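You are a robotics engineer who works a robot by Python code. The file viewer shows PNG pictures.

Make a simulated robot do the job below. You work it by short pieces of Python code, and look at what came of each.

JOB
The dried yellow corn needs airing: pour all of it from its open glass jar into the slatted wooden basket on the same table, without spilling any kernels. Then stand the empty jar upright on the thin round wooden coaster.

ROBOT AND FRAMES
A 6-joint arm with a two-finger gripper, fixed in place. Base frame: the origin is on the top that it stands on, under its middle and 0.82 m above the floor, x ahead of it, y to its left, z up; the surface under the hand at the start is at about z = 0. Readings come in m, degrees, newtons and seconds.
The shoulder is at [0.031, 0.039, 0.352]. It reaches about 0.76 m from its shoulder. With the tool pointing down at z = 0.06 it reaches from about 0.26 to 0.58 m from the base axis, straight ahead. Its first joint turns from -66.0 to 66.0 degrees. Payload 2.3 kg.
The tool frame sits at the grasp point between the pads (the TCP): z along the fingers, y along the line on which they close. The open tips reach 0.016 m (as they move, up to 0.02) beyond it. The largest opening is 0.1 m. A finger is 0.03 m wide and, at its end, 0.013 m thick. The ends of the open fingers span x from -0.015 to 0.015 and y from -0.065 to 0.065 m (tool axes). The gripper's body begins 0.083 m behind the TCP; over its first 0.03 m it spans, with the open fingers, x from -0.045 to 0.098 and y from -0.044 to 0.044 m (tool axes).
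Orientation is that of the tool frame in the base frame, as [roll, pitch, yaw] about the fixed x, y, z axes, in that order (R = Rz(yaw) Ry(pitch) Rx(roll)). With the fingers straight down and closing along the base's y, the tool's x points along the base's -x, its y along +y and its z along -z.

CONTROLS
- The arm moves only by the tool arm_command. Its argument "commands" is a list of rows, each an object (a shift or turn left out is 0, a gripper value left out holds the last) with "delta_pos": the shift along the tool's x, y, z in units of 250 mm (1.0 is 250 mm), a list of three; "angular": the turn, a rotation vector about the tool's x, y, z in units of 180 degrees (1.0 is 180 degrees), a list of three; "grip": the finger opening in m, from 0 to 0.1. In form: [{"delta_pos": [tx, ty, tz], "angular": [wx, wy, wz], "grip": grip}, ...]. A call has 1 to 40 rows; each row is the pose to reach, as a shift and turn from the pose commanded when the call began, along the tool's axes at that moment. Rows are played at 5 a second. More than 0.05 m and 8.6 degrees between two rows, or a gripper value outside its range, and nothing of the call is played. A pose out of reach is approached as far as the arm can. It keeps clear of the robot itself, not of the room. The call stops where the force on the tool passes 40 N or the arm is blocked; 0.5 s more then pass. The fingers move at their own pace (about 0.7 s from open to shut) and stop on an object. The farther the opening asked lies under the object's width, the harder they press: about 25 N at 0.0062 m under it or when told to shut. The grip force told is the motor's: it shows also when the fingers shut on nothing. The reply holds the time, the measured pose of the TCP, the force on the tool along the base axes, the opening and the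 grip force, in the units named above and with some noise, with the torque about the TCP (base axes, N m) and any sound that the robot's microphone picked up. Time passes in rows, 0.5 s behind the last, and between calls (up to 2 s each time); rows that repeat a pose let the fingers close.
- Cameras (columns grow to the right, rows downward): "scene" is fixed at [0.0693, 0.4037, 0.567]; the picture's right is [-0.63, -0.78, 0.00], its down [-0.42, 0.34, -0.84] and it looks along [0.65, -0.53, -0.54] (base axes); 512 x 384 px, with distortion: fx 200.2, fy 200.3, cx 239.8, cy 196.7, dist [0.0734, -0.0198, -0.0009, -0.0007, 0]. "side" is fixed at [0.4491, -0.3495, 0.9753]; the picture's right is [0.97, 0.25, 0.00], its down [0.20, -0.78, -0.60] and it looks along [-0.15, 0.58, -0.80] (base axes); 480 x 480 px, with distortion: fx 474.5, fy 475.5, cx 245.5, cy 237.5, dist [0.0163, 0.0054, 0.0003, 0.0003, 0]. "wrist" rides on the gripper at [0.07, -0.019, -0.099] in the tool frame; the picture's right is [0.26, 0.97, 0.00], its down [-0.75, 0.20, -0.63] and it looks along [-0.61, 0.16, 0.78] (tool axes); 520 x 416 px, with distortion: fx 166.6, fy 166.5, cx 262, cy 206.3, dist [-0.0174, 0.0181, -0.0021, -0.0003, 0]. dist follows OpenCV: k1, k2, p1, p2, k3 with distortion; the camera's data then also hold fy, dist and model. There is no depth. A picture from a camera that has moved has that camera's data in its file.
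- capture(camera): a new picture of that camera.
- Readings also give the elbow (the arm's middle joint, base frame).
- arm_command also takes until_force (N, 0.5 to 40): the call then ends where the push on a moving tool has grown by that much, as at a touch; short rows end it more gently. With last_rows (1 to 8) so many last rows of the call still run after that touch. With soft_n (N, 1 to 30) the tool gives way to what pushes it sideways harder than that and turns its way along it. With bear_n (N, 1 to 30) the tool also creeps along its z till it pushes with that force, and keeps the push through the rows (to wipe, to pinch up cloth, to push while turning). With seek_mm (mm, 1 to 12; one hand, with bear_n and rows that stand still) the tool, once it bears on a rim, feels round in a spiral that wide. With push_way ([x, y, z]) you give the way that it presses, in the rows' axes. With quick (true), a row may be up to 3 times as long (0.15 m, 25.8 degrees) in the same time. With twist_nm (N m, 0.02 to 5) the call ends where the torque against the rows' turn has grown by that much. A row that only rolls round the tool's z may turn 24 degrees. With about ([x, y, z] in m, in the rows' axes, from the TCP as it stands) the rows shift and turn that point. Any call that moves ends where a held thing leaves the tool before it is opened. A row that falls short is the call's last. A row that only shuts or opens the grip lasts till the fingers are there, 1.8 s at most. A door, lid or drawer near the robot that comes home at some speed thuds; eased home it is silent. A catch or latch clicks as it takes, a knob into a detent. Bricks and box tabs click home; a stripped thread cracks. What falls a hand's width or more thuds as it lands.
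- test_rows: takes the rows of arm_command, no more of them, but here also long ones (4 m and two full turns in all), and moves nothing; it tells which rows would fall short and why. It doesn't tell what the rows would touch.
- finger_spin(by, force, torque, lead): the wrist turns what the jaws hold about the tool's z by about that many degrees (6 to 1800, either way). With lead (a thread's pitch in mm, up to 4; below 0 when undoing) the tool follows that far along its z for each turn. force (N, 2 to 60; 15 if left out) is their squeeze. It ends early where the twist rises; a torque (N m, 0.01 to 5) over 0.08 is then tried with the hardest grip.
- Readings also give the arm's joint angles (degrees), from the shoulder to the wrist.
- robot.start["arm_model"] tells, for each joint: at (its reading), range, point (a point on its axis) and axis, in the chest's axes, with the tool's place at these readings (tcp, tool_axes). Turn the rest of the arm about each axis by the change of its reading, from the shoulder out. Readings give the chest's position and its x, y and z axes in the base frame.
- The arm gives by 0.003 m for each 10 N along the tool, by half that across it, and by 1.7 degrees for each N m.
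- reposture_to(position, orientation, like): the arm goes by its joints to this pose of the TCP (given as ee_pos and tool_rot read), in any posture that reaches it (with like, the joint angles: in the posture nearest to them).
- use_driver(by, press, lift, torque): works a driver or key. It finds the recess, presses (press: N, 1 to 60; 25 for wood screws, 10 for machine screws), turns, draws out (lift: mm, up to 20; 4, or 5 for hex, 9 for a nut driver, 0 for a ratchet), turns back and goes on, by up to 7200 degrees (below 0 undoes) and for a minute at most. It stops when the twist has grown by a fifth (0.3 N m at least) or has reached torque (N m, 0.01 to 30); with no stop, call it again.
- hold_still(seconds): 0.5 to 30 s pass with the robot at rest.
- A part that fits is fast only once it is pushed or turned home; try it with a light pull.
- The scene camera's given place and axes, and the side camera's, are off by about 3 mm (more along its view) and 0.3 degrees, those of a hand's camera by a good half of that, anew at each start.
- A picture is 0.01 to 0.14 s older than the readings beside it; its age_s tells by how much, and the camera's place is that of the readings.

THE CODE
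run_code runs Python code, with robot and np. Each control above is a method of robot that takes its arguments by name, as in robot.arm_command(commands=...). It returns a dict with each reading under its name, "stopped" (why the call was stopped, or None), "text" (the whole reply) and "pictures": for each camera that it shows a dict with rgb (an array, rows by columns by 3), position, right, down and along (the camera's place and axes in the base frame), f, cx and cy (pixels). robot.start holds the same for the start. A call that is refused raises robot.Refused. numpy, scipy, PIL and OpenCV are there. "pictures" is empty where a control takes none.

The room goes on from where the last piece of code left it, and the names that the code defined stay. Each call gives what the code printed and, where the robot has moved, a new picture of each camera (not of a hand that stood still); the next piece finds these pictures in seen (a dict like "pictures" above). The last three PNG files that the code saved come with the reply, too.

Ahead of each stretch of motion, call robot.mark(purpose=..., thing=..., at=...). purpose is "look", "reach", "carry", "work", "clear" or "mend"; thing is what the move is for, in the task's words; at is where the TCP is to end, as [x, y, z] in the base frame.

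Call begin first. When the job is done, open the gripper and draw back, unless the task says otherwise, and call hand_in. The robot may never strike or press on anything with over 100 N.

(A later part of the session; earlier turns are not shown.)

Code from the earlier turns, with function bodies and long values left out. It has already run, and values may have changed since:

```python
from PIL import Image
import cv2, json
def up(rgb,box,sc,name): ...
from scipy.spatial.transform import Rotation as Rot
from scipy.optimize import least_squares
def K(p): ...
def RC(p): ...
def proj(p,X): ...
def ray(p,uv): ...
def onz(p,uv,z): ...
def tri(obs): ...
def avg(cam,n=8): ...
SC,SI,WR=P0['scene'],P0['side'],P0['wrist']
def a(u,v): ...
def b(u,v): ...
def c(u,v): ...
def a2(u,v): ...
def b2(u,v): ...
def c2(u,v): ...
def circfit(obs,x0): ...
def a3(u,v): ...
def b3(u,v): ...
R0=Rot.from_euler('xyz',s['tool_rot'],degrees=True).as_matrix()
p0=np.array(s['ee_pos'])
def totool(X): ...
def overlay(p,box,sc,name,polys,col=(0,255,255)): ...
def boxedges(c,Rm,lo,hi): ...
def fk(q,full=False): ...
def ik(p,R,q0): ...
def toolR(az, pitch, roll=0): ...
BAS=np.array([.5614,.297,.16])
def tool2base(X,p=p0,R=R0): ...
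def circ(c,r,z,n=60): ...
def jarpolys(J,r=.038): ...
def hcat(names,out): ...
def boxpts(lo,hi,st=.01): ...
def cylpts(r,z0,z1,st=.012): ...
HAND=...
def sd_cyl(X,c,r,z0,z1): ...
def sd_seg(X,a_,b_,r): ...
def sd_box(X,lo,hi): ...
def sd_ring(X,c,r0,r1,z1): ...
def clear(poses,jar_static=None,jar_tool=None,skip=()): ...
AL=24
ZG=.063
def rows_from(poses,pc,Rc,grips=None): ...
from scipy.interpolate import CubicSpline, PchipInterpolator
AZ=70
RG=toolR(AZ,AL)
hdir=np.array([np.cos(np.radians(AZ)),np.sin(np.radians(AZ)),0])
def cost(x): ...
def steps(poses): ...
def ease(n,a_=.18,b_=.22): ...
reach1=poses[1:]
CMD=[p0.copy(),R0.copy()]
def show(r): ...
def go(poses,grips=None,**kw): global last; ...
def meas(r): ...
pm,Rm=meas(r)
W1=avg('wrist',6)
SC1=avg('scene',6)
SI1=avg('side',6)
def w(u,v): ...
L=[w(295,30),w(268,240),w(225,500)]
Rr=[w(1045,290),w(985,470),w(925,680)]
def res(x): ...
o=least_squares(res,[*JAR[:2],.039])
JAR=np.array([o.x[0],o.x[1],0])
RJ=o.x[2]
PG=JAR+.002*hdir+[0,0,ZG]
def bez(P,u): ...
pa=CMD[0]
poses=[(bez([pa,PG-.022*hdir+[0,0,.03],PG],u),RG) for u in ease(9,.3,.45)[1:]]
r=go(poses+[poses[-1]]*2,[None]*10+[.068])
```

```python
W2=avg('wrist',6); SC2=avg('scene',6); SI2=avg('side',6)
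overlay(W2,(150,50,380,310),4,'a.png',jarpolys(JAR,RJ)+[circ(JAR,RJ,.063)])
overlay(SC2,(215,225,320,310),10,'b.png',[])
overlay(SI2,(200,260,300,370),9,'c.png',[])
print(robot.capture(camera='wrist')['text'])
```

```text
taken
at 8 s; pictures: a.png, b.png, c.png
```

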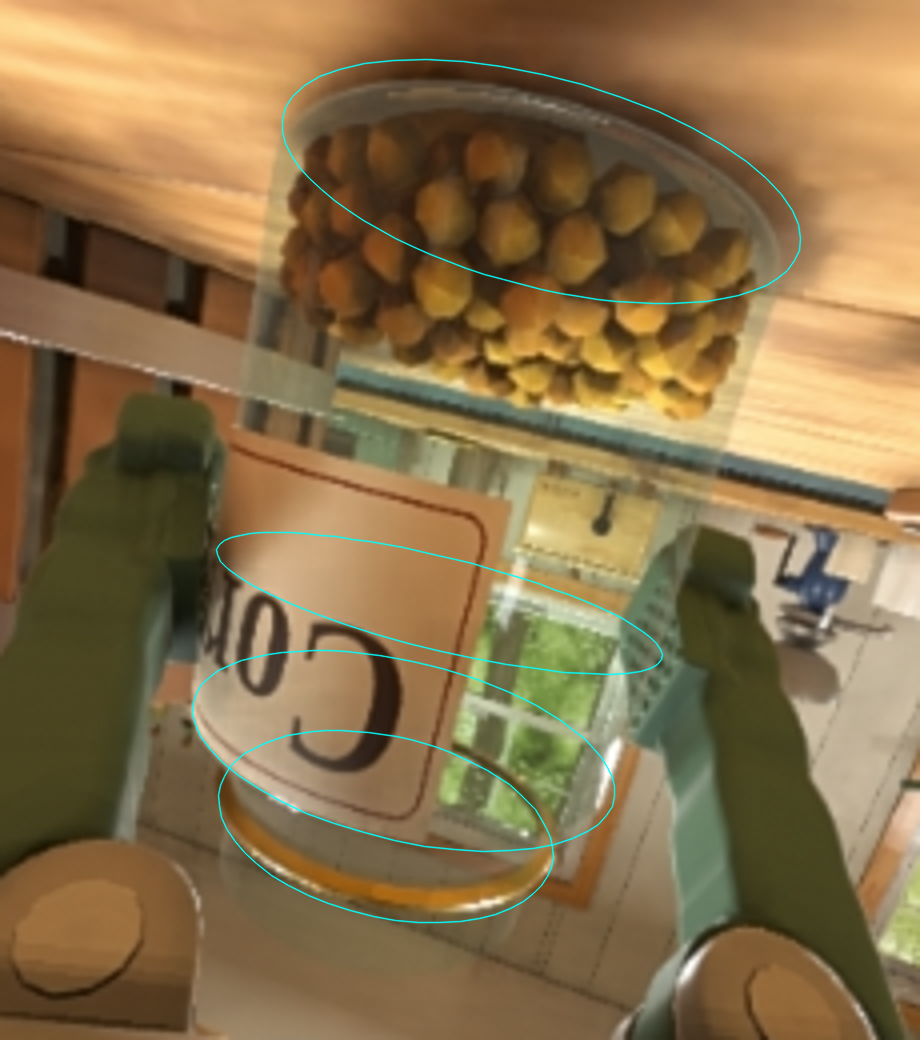

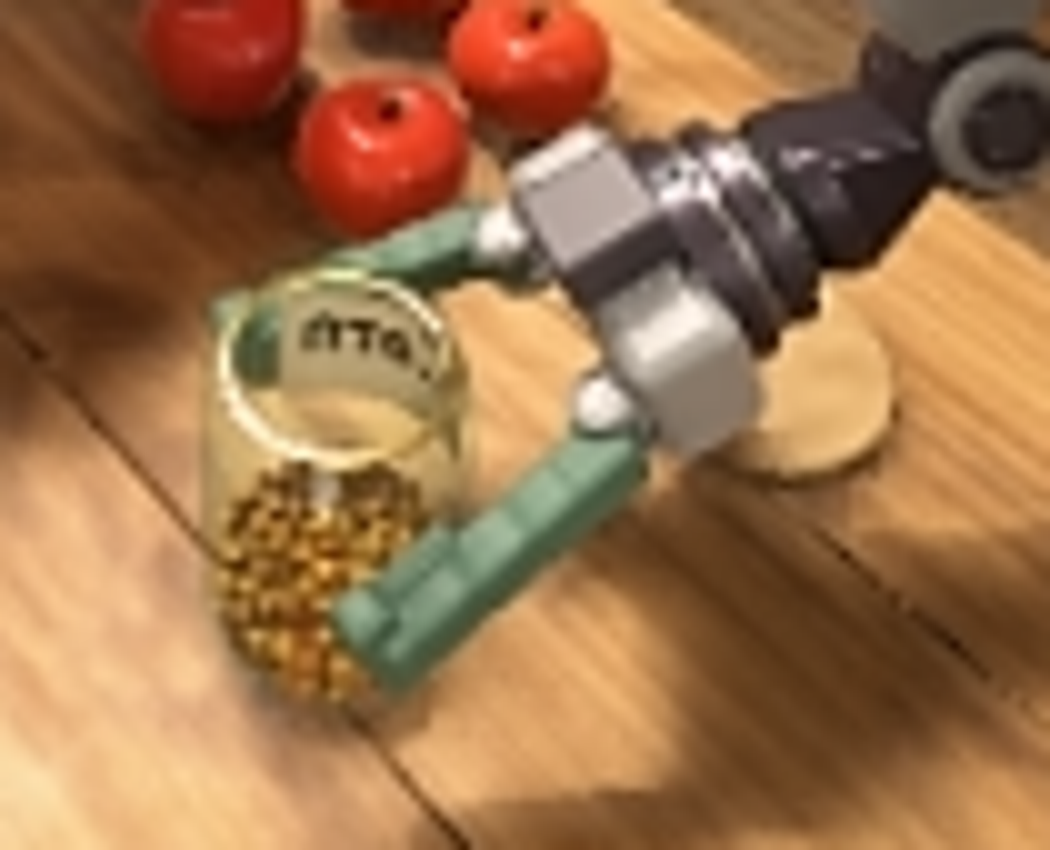

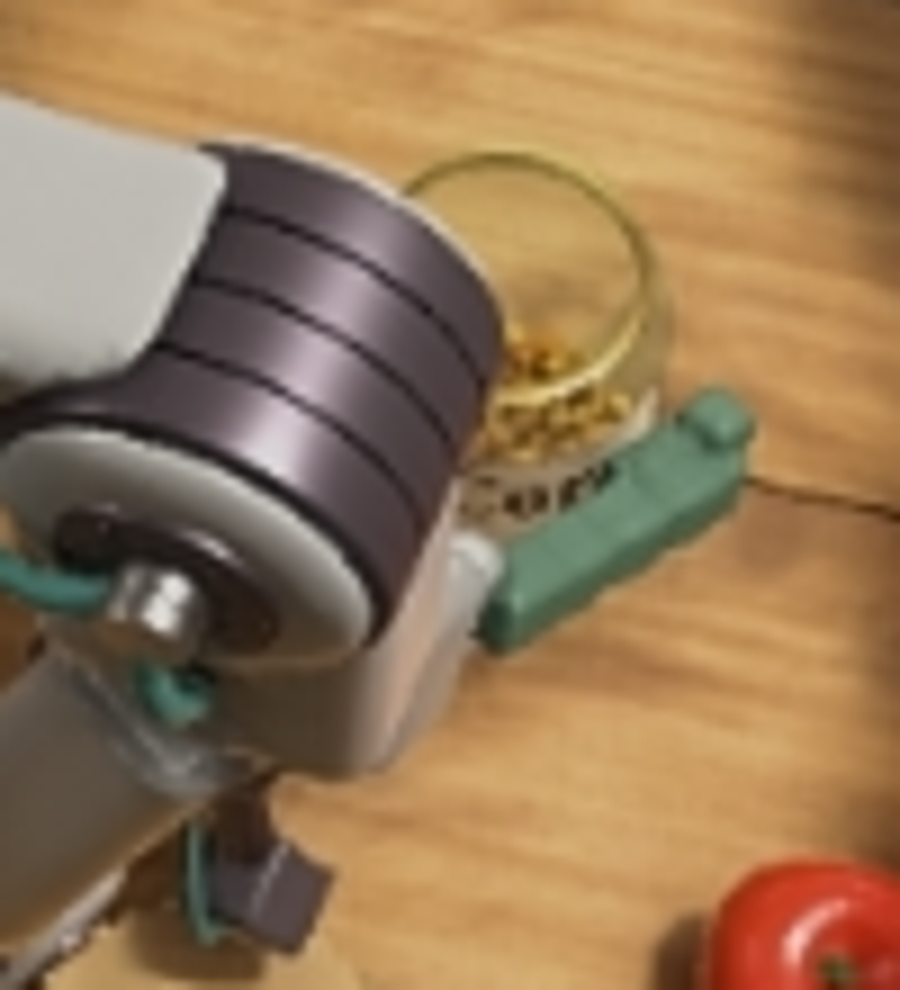

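```python
up(SC1['rgb'],(228,243,272,302),14,'t1.png'); up(SC2['rgb'],(228,243,272,302),14,'t2.png'); 
up(SI['rgb'],(232,272,282,332),14,'t3.png'); up(SI2['rgb'],(232,272,282,332),14,'t4.png')
hcat(['t1.png','t2.png'],'a.png'); hcat(['t3.png','t4.png'],'b.png')
def w2(u,v): return np.array([150+u/4-.5,50+v/4-.5])
L=[w2(276,160),w2(257,280),w2(243,380),w2(196,690)]; Rr=[w2(776,280),w2(745,380),w2(712,480)]
def sil(p,uvs,x0):
    def res(x):
        ax=np.array([x[2],x[3],1.]); ax/=np.linalg.norm(ax); c0=np.array([x[0],x[1],.063]); r=[]
        for uv in uvs:
            n=np.cross(ray(p,uv)[0],ax); n/=np.linalg.norm(n); r.append(abs(n@(c0-p['position']))-RJ)
        return np.array(r)
    o=least_squares(res,x0); return o.x,o.fun.round(4)
print(sil(W2,L+Rr,[*JAR[:2],0,0]))
print(W2['position'], meas(last))
up(W2['rgb'],(160,130,370,290),6,'c.png')
for n in('a.png','b.png','c.png'): Image.open(n).copy().save(n)
```

```text
(array([ 0.34394363,  0.14980913, -0.00949335, -0.0093988 ]), array([-0.    ,  0.0001, -0.0001,  0.    , -0.    ,  0.0001, -0.    ]))
[0.3194 0.033  0.0401] (array([0.3432, 0.1515, 0.0631]), array([[-0.1368148 , -0.93919446,  0.31495314],
       [-0.37794672,  0.34338288,  0.85979327],
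       [-0.91566259, -0.00140306, -0.40194533]]))
at 8 s; pictures: a.png, b.png, c.png
```

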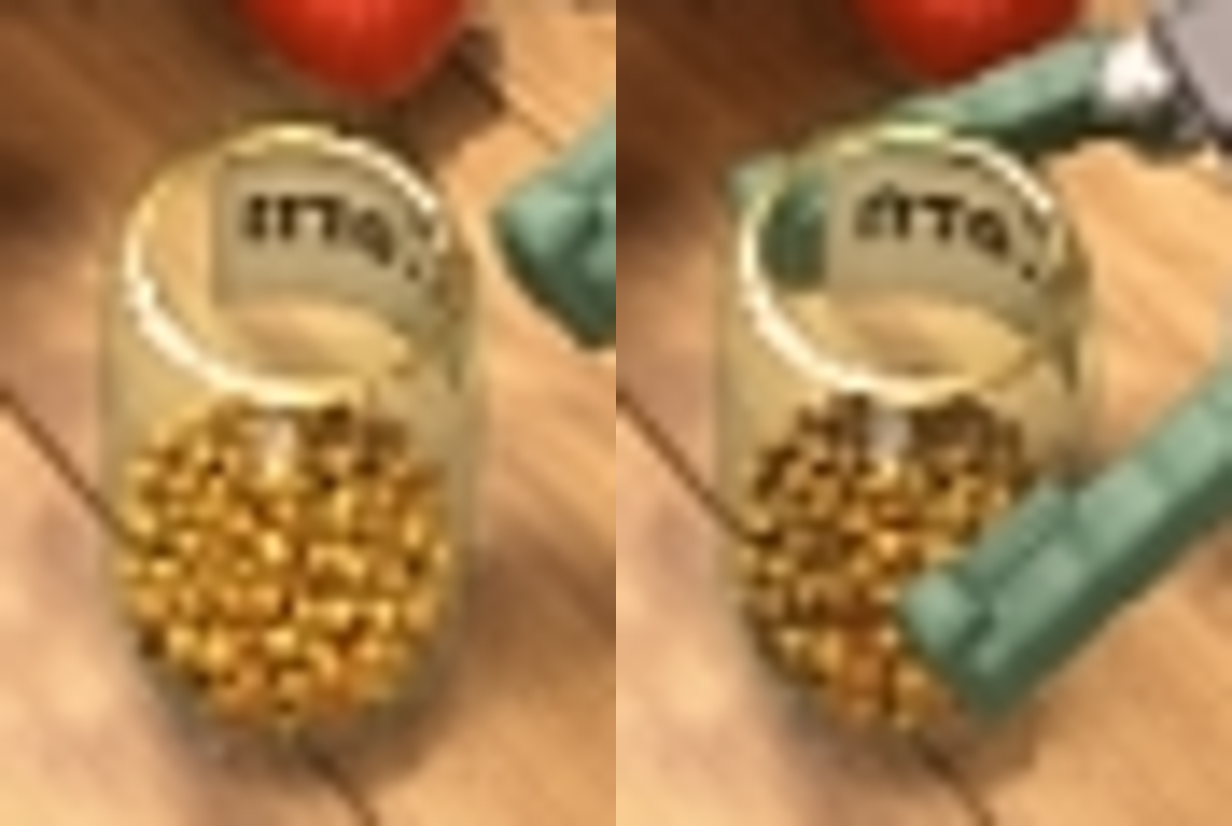

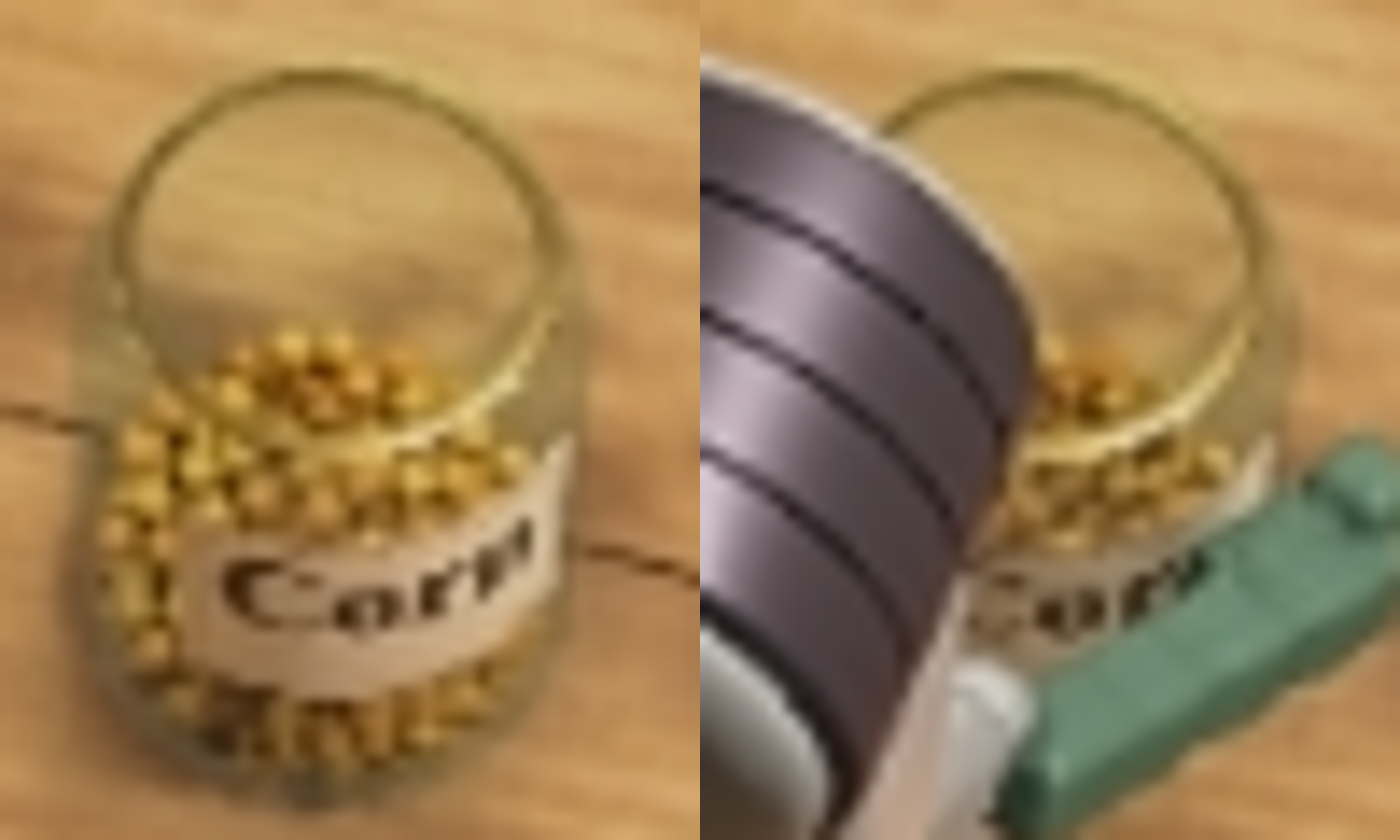

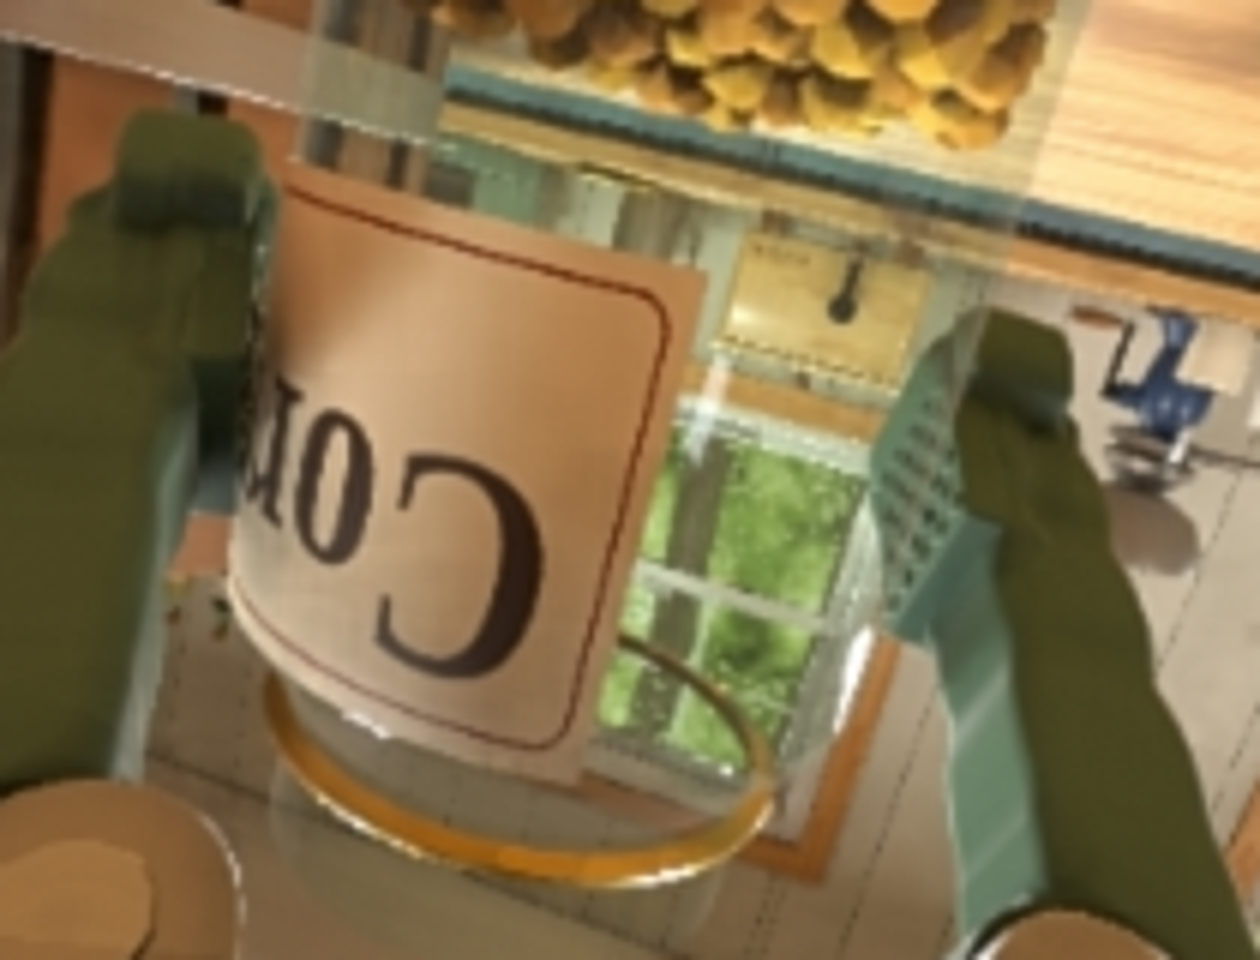

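```python
JG=np.array([.3439,.1496,0])
def enh(p,box,sc,name,polys):
    q=dict(p); x0,y0,x1,y1=box; im=p['rgb'].astype(float); sub=im[y0:y1,x0:x1]; lo,hi=np.percentile(sub,[3,85])
    q['rgb']=np.clip((im-lo)/(hi-lo)*255,0,255).astype(np.uint8); overlay(q,box,sc,name,polys)
enh(W1,(225,95,325,165),11,'a.png',[circ(JAR,.032,.124)[::4][i:i+1] for i in range(15)])
enh(W2,(195,235,305,305),10,'b.png',[circ(JG,.032,.124)[::4][i:i+1] for i in range(15)])
overlay(SC1,(110,195,220,305),9,'c.png',[circ(BAS,.096,.16),circ(BAS,.112,.158)])
```

```text
at 8 s; pictures: a.png, b.png, c.png
```

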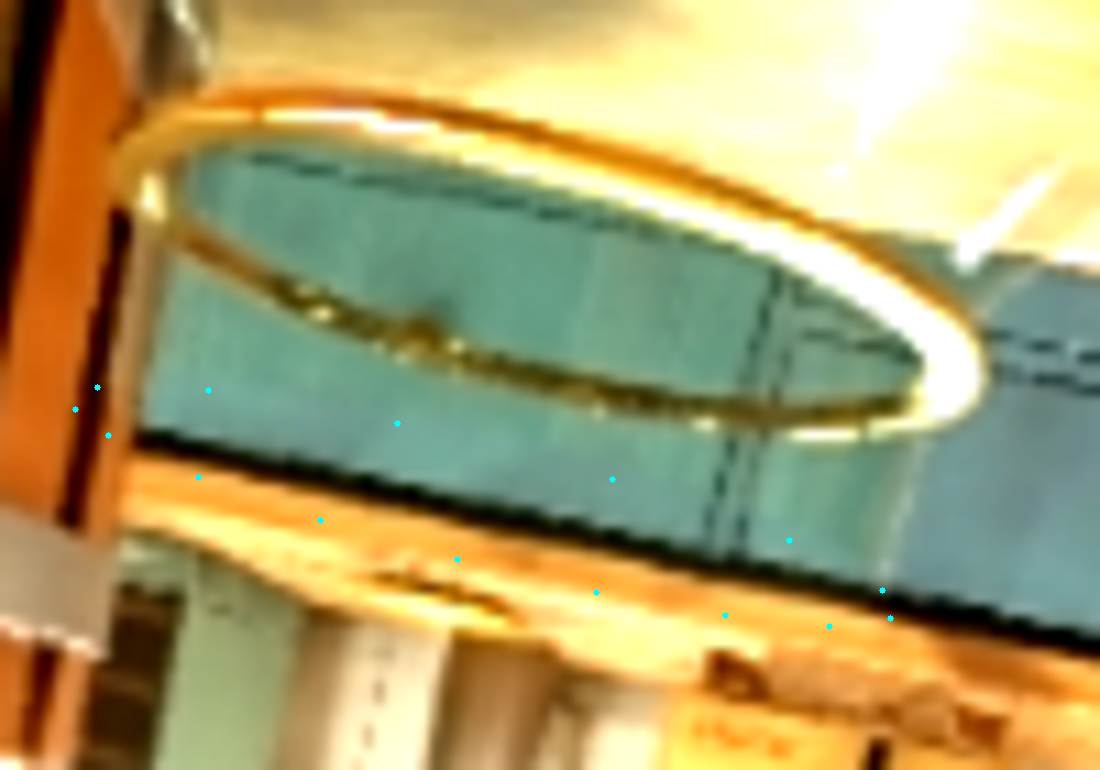

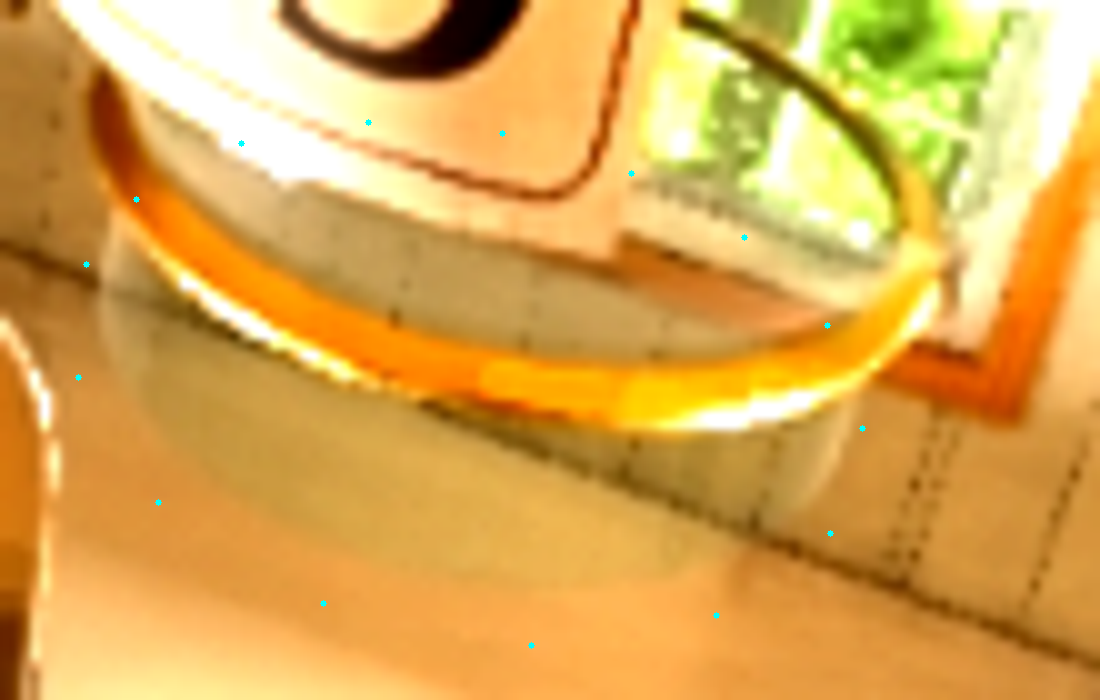

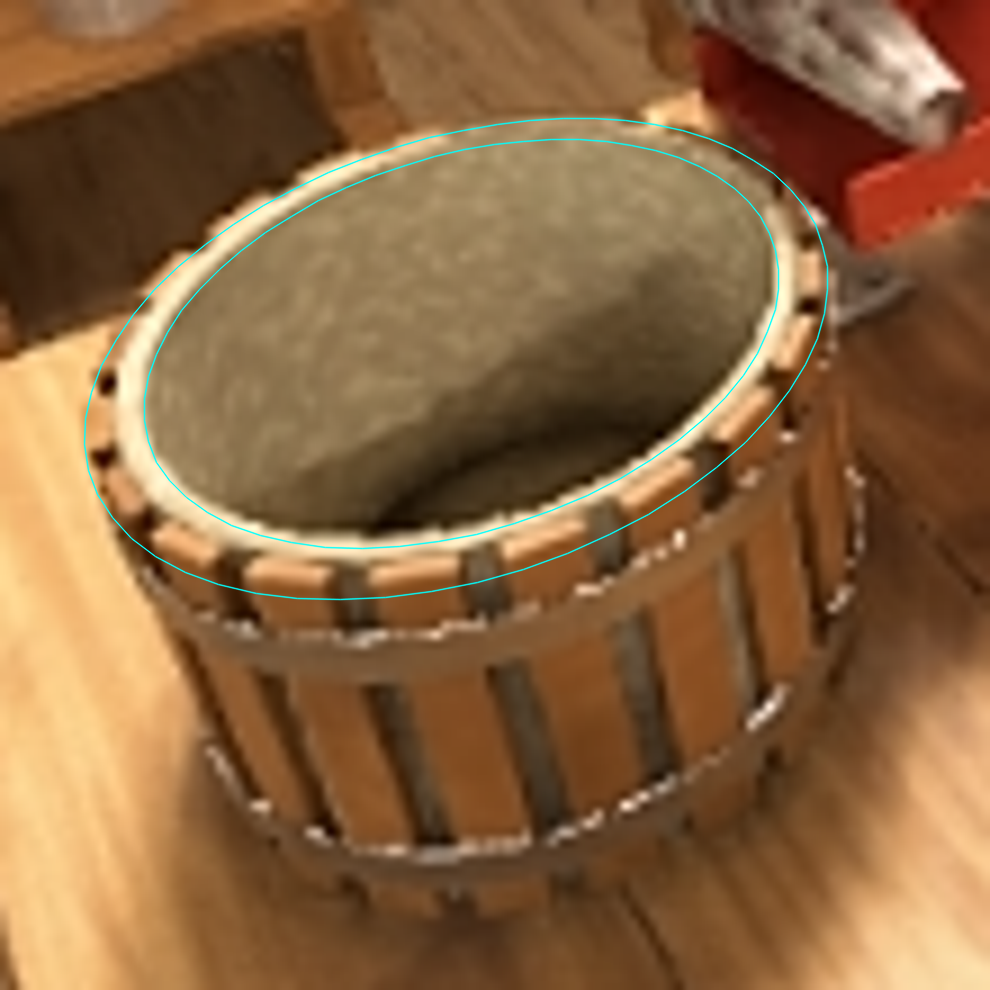

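```python
pg,Rg=meas(last)
JB=Rg.T@(JG-pg); JU=Rg.T@np.array([0,0,1.]); JRt=Rg.T  # jar frame in the tool frame
jarpts=np.vstack([circ((0,0),r_,z_,24) for r_,z_ in[(.039,z) for z in np.linspace(0,.092,9)]+[(.034,.107),(.031,.12)]])
jar_tool=jarpts@JRt.T+JB
# held fingers are a little narrower
HAND['fingers']=np.vstack([boxpts([-.015,.04,-.03],[.015,.06,.018]),boxpts([-.015,-.06,-.03],[.015,-.04,.018]),boxpts([-.012,.03,-.083],[.012,.056,-.03]),boxpts([-.012,-.056,-.083],[.012,-.03,-.03])])
def lipinfo(R):
    u=R@JU; d=np.array([0,0,-1.])+u*u[2]; n=np.linalg.norm(d); d=d/n if n>1e-6 else d
    return R@JB+.12*u+.028*d, u, np.degrees(np.arccos(u[2]))
AZP=36
# roll, pitch, TCP height
for roll,pit in[(30,20),(50,16),(70,12),(90,8),(110,4),(130,1),(150,-2),(165,-4),(172,-5)]:
    R=toolR(AZP,pit,roll); off,u,tilt=lipinfo(R); h=u*[1,1,0]; h/=np.linalg.norm(h)
    back=np.interp(tilt,[30,90,130,160],[.04,.028,.02,.01])
    for z in np.arange(.2,.3,.002):
        p=BAS-back*h-off; p[2]=z
        cl=clear([(p,R)],jar_tool=jar_tool)
        if cl['basket'][0]>=.02: break
    q,e=ik(p,R,[-25,50,100,-10,-60,roll])
    print(roll,pit,'tilt',round(tilt),'tcp',p.round(3),'lipz',round(p[2]+off[2],3),'dir',round(np.degrees(np.arctan2(h[1],h[0]))),q.round(0),{k:cl[k][:2] for k in('basket','tray','spout','hopper')})
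```

```text
30 20 tilt 28 tcp [0.527 0.383 0.256] lipz 0.292 dir -67 [-36.  51.  96.   0. -37.  30.] {'basket': (0.02, 'jar'), 'tray': (0.126, 'fingers'), 'spout': (0.138, 'fingers'), 'hopper': (0.121, 'fingers')}
50 16 tilt 48 tcp [0.532 0.391 0.256] lipz 0.273 dir -72 [-36.  54.  94.   1. -42.  50.] {'basket': (0.021, 'jar'), 'tray': (0.125, 'body'), 'spout': (0.13, 'body'), 'hopper': (0.121, 'jar')}
70 12 tilt 67 tcp [0.538 0.39  0.248] lipz 0.243 dir -75 [-36.  57.  93.  -0. -48.  70.] {'basket': (0.021, 'fingers'), 'tray': (0.103, 'body'), 'spout': (0.114, 'body'), 'hopper': (0.116, 'jar')}
90 8 tilt 87 tcp [0.544 0.382 0.246] lipz 0.22 dir -78 [-35.  60.  93.  -2. -55.  91.] {'basket': (0.021, 'fingers'), 'tray': (0.095, 'body'), 'spout': (0.109, 'body'), 'hopper': (0.107, 'jar')}
110 4 tilt 107 tcp [0.551 0.367 0.244] lipz 0.2 dir -80 [-33.  62.  93.  -4. -61. 112.] {'basket': (0.021, 'fingers'), 'tray': (0.089, 'body'), 'spout': (0.101, 'body'), 'hopper': (0.09, 'jar')}
130 1 tilt 126 tcp [0.558 0.347 0.25 ] lipz 0.194 dir -84 [-30.  62.  94.  -7. -66. 133.] {'basket': (0.021, 'body'), 'tray': (0.068, 'body'), 'spout': (0.074, 'body'), 'hopper': (0.074, 'jar')}
150 -2 tilt 144 tcp [0.565 0.323 0.254] lipz 0.191 dir -93 [-27.  63.  95. -10. -71. 154.] {'basket': (0.021, 'body'), 'tray': (0.039, 'body'), 'spout': (0.04, 'body'), 'hopper': (0.05, 'fingers')}
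165 -4 tilt 156 tcp [0.567 0.306 0.25 ] lipz 0.187 dir -109 [-25.  65.  96. -12. -75. 169.] {'basket': (0.02, 'body'), 'tray': (0.014, 'body'), 'spout': (0.021, 'body'), 'hopper': (0.033, 'fingers')}
172 -5 tilt 160 tcp [0.565 0.3   0.248] lipz 0.185 dir -123 [-24.  65.  97. -12. -77. 176.] {'basket': (0.021, 'body'), 'tray': (0.006, 'body'), 'spout': (0.02, 'body'), 'hopper': (0.03, 'fingers')}
at 8 s; pictures: none, as the robot has not moved
```

```python
AZP=22
kr=[35,50,70,90,110,130,150,168]; kp=[20,17,12,8,4,1,-2,-4]; kz=[.264,.258,.250,.247,.247,.250,.252,.251]
kb=[.03,.03,.03,.028,.026,.024,.022,.018]
def pourpose(roll):
    pit=PchipInterpolator(kr,kp)(roll); R=toolR(AZP,float(pit),roll); off,u,tilt=lipinfo(R)
    h=np.array([0,-1.,0])
    p=BAS-float(PchipInterpolator(kr,kb)(roll))*h-off; p[2]=PchipInterpolator(kr,kz)(roll)
    return p,R
q=[-25,50,100,-10,-60,35]
for roll in kr:
    p,R=pourpose(roll); off,u,tilt=lipinfo(R); cl=clear([(p,R)],jar_tool=jar_tool); q,e=ik(p,R,q)
    print(roll,'tilt',round(tilt),'tcp',p.round(3),'lip',(p+off).round(3),'dir',round(np.degrees(np.arctan2(u[1],u[0]))),q.round(0),{k:cl[k][:2] for k in('basket','tray','spout','hopper')})
pe,Re=pourpose(35)
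pa=CMD[0].copy()
def sm(x): x=np.clip(x,0,1); return x*x*(3-2*x)
carry=[]
for u in ease(24,.25,.25)[1:]:
    p=bez([pa,pa+[0,0,.16],np.array([.39,.22,.30]),pe],u)
    k=sm((u-.08)/.92); k2=sm((u-.6)/.4)
    carry.append((p,toolR(AZ+(AZP-AZ)*k,AL+(20-AL)*k2,35*k2)))
q=[6.7,78.8,123.4,-68.7,-73,-22.6]
for p,R in carry:
    q,e=ik(p,R,q); print(p.round(3),q.round(0),round(lipinfo(R)[2]))
print(clear(carry,jar_tool=jar_tool),steps([tuple(CMD)]+carry))
pour=[pourpose(x) for x in np.linspace(35,168,12)]
print(robot.test_rows(commands=rows_from(carry+pour,*CMD))['text'])
```

```text
35 tilt 33 tcp [0.554 0.382 0.264] lip [0.561 0.327 0.296] dir -81 [-40.  54.  87.  31. -33.  14.] {'basket': (0.027, 'jar'), 'tray': (0.14, 'fingers'), 'spout': (0.15, 'fingers'), 'hopper': (0.107, 'fingers')}
50 tilt 47 tcp [0.557 0.389 0.258] lip [0.561 0.327 0.275] dir -85 [-40.  56.  85.  29. -37.  31.] {'basket': (0.023, 'jar'), 'tray': (0.137, 'body'), 'spout': (0.145, 'body'), 'hopper': (0.108, 'jar')}
70 tilt 67 tcp [0.562 0.391 0.25 ] lip [0.561 0.327 0.245] dir -89 [-40.  60.  84.  26. -45.  55.] {'basket': (0.023, 'fingers'), 'tray': (0.121, 'body'), 'spout': (0.134, 'body'), 'hopper': (0.105, 'jar')}
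90 tilt 87 tcp [0.565 0.383 0.247] lip [0.561 0.325 0.221] dir -92 [-39.  62.  85.  23. -51.  78.] {'basket': (0.022, 'fingers'), 'tray': (0.117, 'body'), 'spout': (0.133, 'body'), 'hopper': (0.097, 'jar')}
110 tilt 107 tcp [0.567 0.369 0.247] lip [0.561 0.323 0.203] dir -94 [-38.  64.  87.  19. -58. 101.] {'basket': (0.023, 'fingers'), 'tray': (0.113, 'body'), 'spout': (0.126, 'body'), 'hopper': (0.085, 'jar')}
130 tilt 126 tcp [0.568 0.35  0.25 ] lip [0.561 0.321 0.194] dir -98 [-36.  64.  90.  16. -64. 123.] {'basket': (0.021, 'body'), 'tray': (0.089, 'body'), 'spout': (0.096, 'body'), 'hopper': (0.076, 'jar')}
150 tilt 144 tcp [0.567 0.329 0.252] lip [0.561 0.319 0.189] dir -107 [-34.  64.  93.  13. -70. 145.] {'basket': (0.019, 'body'), 'tray': (0.059, 'body'), 'spout': (0.069, 'body'), 'hopper': (0.051, 'fingers')}
168 tilt 157 tcp [0.561 0.311 0.251] lip [0.561 0.315 0.188] dir -129 [-32.  64.  97.  11. -75. 165.] {'basket': (0.023, 'body'), 'tray': (0.043, 'body'), 'spout': (0.058, 'body'), 'hopper': (0.038, 'fingers')}
[0.344 0.15  0.067] [  7.  78. 124. -69. -73. -22.] 0
[0.344 0.15  0.075] [  7.  76. 125. -69. -72. -22.] 0
[0.344 0.151 0.087] [  7.  74. 127. -69. -72. -21.] 0
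[0.345 0.152 0.103] [  6.  70. 129. -69. -72. -20.] 0
[0.346 0.154 0.122] [  6.  66. 132. -69. -72. -19.] 0
[0.349 0.157 0.142] [  5.  62. 135. -67. -72. -17.] 0
[0.352 0.162 0.162] [  3.  57. 138. -64. -72. -15.] 0
[0.357 0.168 0.18 ] [  1.  53. 140. -60. -72. -13.] 0
[0.363 0.175 0.197] [ -1.  49. 143. -55. -72. -11.] 0
[0.37  0.184 0.212] [ -5.  45. 144. -50. -72.  -8.] 0
[0.378 0.194 0.225] [ -8.  42. 145. -43. -71.  -5.] 0
[0.387 0.205 0.237] [-13.  39. 145. -36. -69.  -2.] 0
[0.398 0.218 0.247] [-17.  36. 144. -28. -66.   0.] 0
[0.411 0.232 0.256] [-22.  34. 141. -20. -62.   2.] 0
[0.424 0.247 0.263] [-26.  34. 138. -12. -58.   4.] 2
[0.44  0.264 0.268] [-30.  34. 133.  -4. -54.   8.] 6
[0.457 0.282 0.271] [-33.  36. 127.   4. -50.  12.] 12
[0.476 0.302 0.273] [-35.  38. 120.  11. -47.  16.] 18
[0.496 0.323 0.272] [-37.  42. 112.  17. -44.  18.] 24
[0.514 0.342 0.271] [-38.  45. 105.  22. -41.  19.] 29
[0.529 0.357 0.269] [-39.  48.  98.  26. -38.  18.] 31
[0.542 0.369 0.267] [-40.  51.  93.  29. -36.  17.] 32
[0.55  0.378 0.265] [-40.  53.  89.  30. -34.  15.] 33
[0.554 0.382 0.264] [-40.  54.  87.  31. -33.  14.] 33
{'table': (0.004, 'jar', 0), 'basket': (0.027, 'jar', 23), 'lever': (0.124, 'body', 17), 'cracker': (0.098, 'fingers', 0), 'tray': (0.065, 'fingers', 14), 'spout': (0.061, 'fingers', 12), 'hopper': (0.096, 'fingers', 18), 'tomatoes': (0.037, 'fingers', 0), 'base': (0.116, 'body', 0)} (np.float64(0.02877470747677385), np.float64(8.452408706585313))
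every row is in reach
at 8 s; pictures: scene, wrist, side
```

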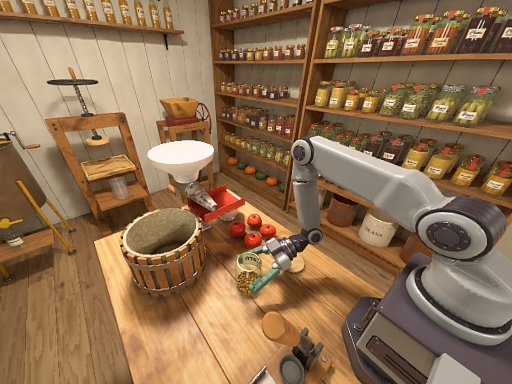

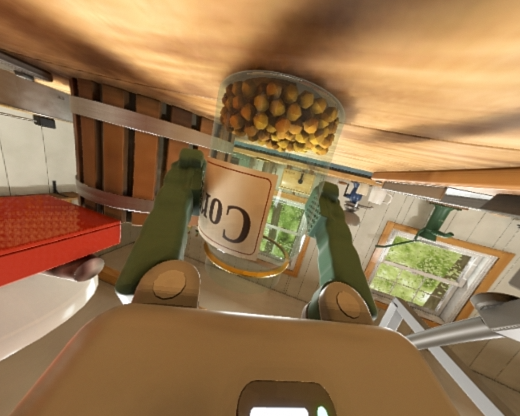

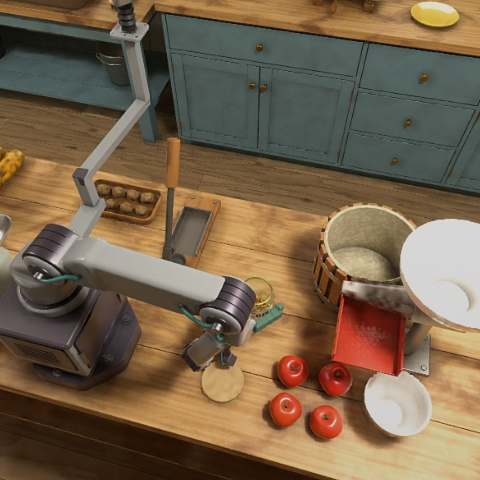

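```python
robot.mark(purpose='carry',thing='the jar of corn, to the slatted basket',at=pe.round(4).tolist())
pa=CMD[0].copy()
r=go([(pa+[0,0,z],RG) for z in(.003,.009,.018,.026,.03)])
W3=avg('wrist',4)
up(W2['rgb'],(150,50,380,310),3,'t1.png');up(W3['rgb'],(150,50,380,310),3,'t2.png');hcat(['t1.png','t2.png'],'a.png')
def track(Pa,Pb,boxes):
    out=[]
    for x0,y0,x1,y1 in boxes:
        A=cv2.resize(Pa['rgb'][y0:y1,x0:x1],None,fx=4,fy=4,interpolation=cv2.INTER_CUBIC); m=10
        B=cv2.resize(Pb['rgb'][y0-m:y1+m,x0-m:x1+m],None,fx=4,fy=4,interpolation=cv2.INTER_CUBIC)
        M=cv2.matchTemplate(B,A,cv2.TM_CCOEFF_NORMED); _,v,_,loc=cv2.minMaxLoc(M); out.append((loc[0]/4-m,loc[1]/4-m,round(v,2)))
    return out
TB=[(208,195,252,246),(240,168,272,192),(245,85,310,125)]
print(track(W2,W3,TB))
```

```text
{'stopped': None, 'time_s': 9.6, 'ee_pos': [0.3436, 0.1508, 0.0932], 'tool_rot': [-179.8, 66.3, -109.9], 'contact_force': [-0.6, -0.6, -0.1], 'wrist_torque': [0.02, 0.05, 0.03], 'finger_gap': 0.0873, 'grip_force': 0.0, 'joint angles': [6.8, 72.6, 0.0, 128.3, -69.1, -72.5, -21.4], 'elbow': [0.3414, -0.0417, 0.4162], "joints allow a turn about the tool's z of": [190.0, -150.0]}
[(-2.25, 10.0, 0.1), (-4.25, -10.0, 0.33), (10.0, -9.25, 0.26)]
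at 10 s; pictures: scene, wrist, side, t1.png, t2.png, a.png
```

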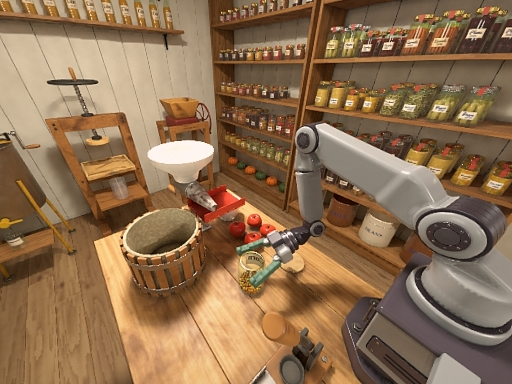

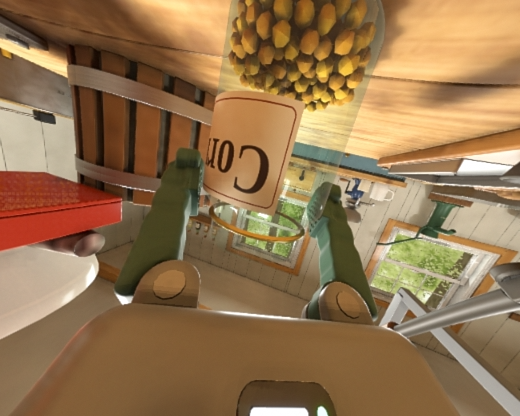

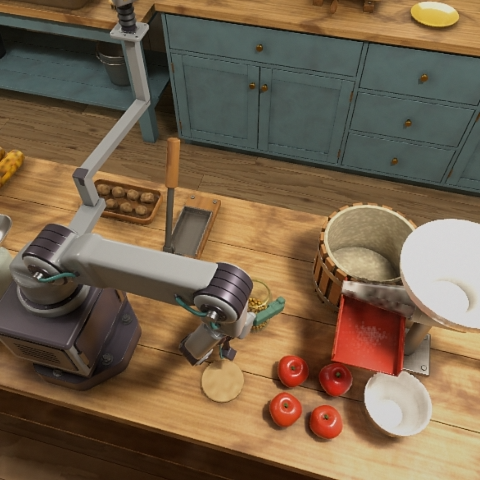

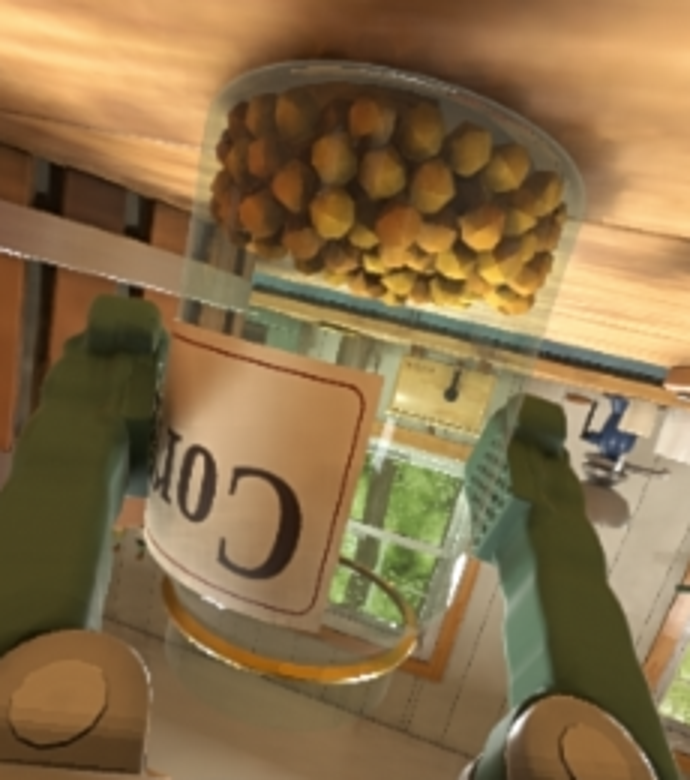

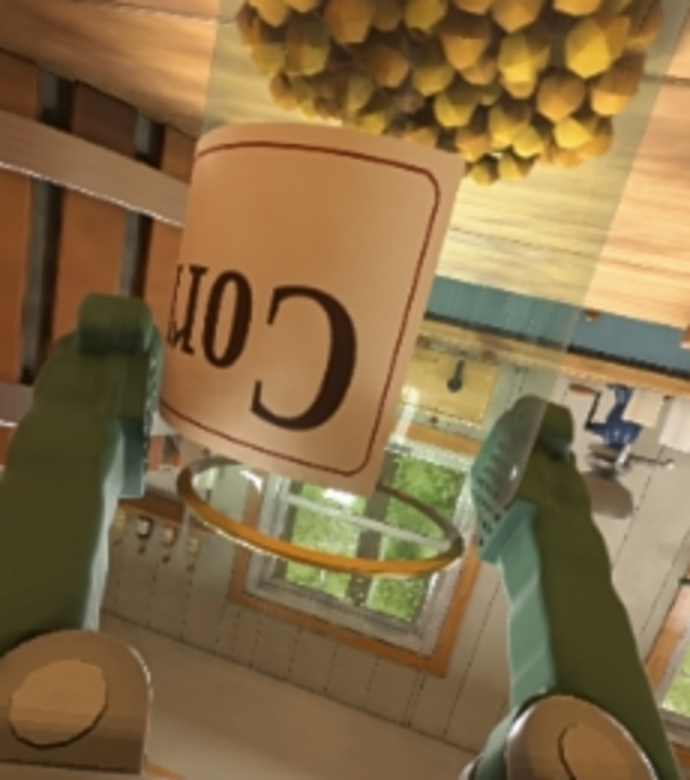

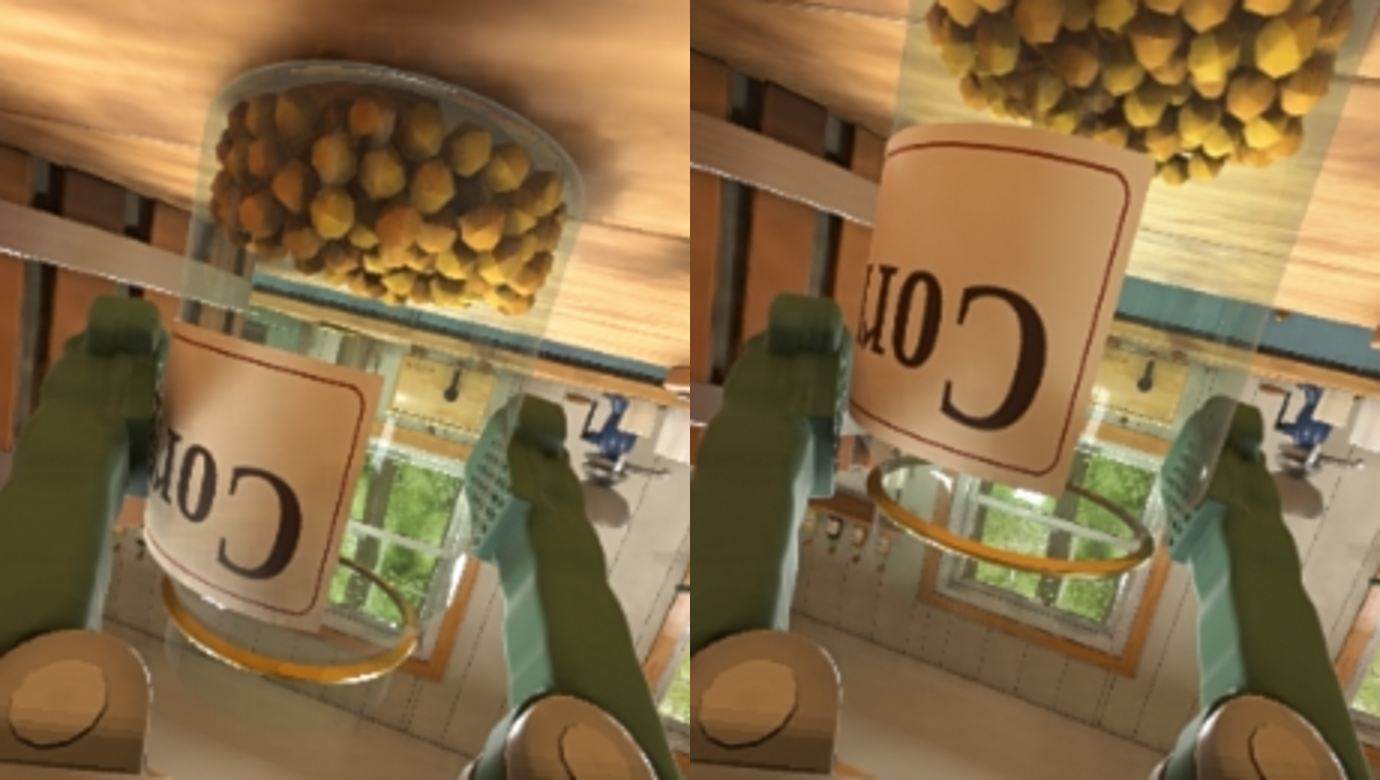

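```python
print(last['text'])
SC3=avg('scene',6); SI3=avg('side',6); W3=avg('wrist',4)
up(SC1['rgb'],(225,235,280,305),9,'t1.png'); up(SC2['rgb'],(225,235,280,305),9,'t2.png'); up(SC3['rgb'],(225,235,280,305),9,'t3.png')
hcat(['t1.png','t2.png','t3.png'],'a.png')
overlay(W3,(160,0,400,270),4,'b.png',jarpolys(JG,RJ))
up(SI1['rgb'],(200,250,320,400),5,'t1.png'); up(SI3['rgb'],(200,250,320,400),5,'t2.png'); hcat(['t1.png','t2.png'],'c.png')
for n in('a.png','b.png','c.png'): Image.open(n).copy().save(n)
print(rows_from([(pa+[0,0,z],RG) for z in(.003,.03)],pa,RG))
```

```text
time_s: 9.6
ee_pos: [0.3436, 0.1508, 0.0932]
tool_rot: [-179.8, 66.3, -109.9]
contact_force: [-0.6, -0.6, -0.1]
wrist_torque: [0.02, 0.05, 0.03]
finger_gap: 0.0873
grip_force: 0.0
joint angles: [6.8, 72.6, 0.0, 128.3, -69.1, -72.5, -21.4]
elbow: [0.3414, -0.0417, 0.4162]
joints allow a turn about the tool's z of: [190.0, -150.0]
chest position: [-0.0004, -0.0002, 0.3519]
chest axes: [[1.0, 0.0, 0.0], [0.0, 1.0, 0.0], [0.0, 0.0, 1.0]]
[{'delta_pos': [-0.010962545491711221, 0.0, -0.004880839716909607], 'angular': [0.0, 0.0, 0.0]}, {'delta_pos': [-0.1096254549171121, 0.0, -0.048808397169096025], 'angular': [0.0, 0.0, 0.0]}]
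at 10 s; pictures: a.png, b.png, c.png
```

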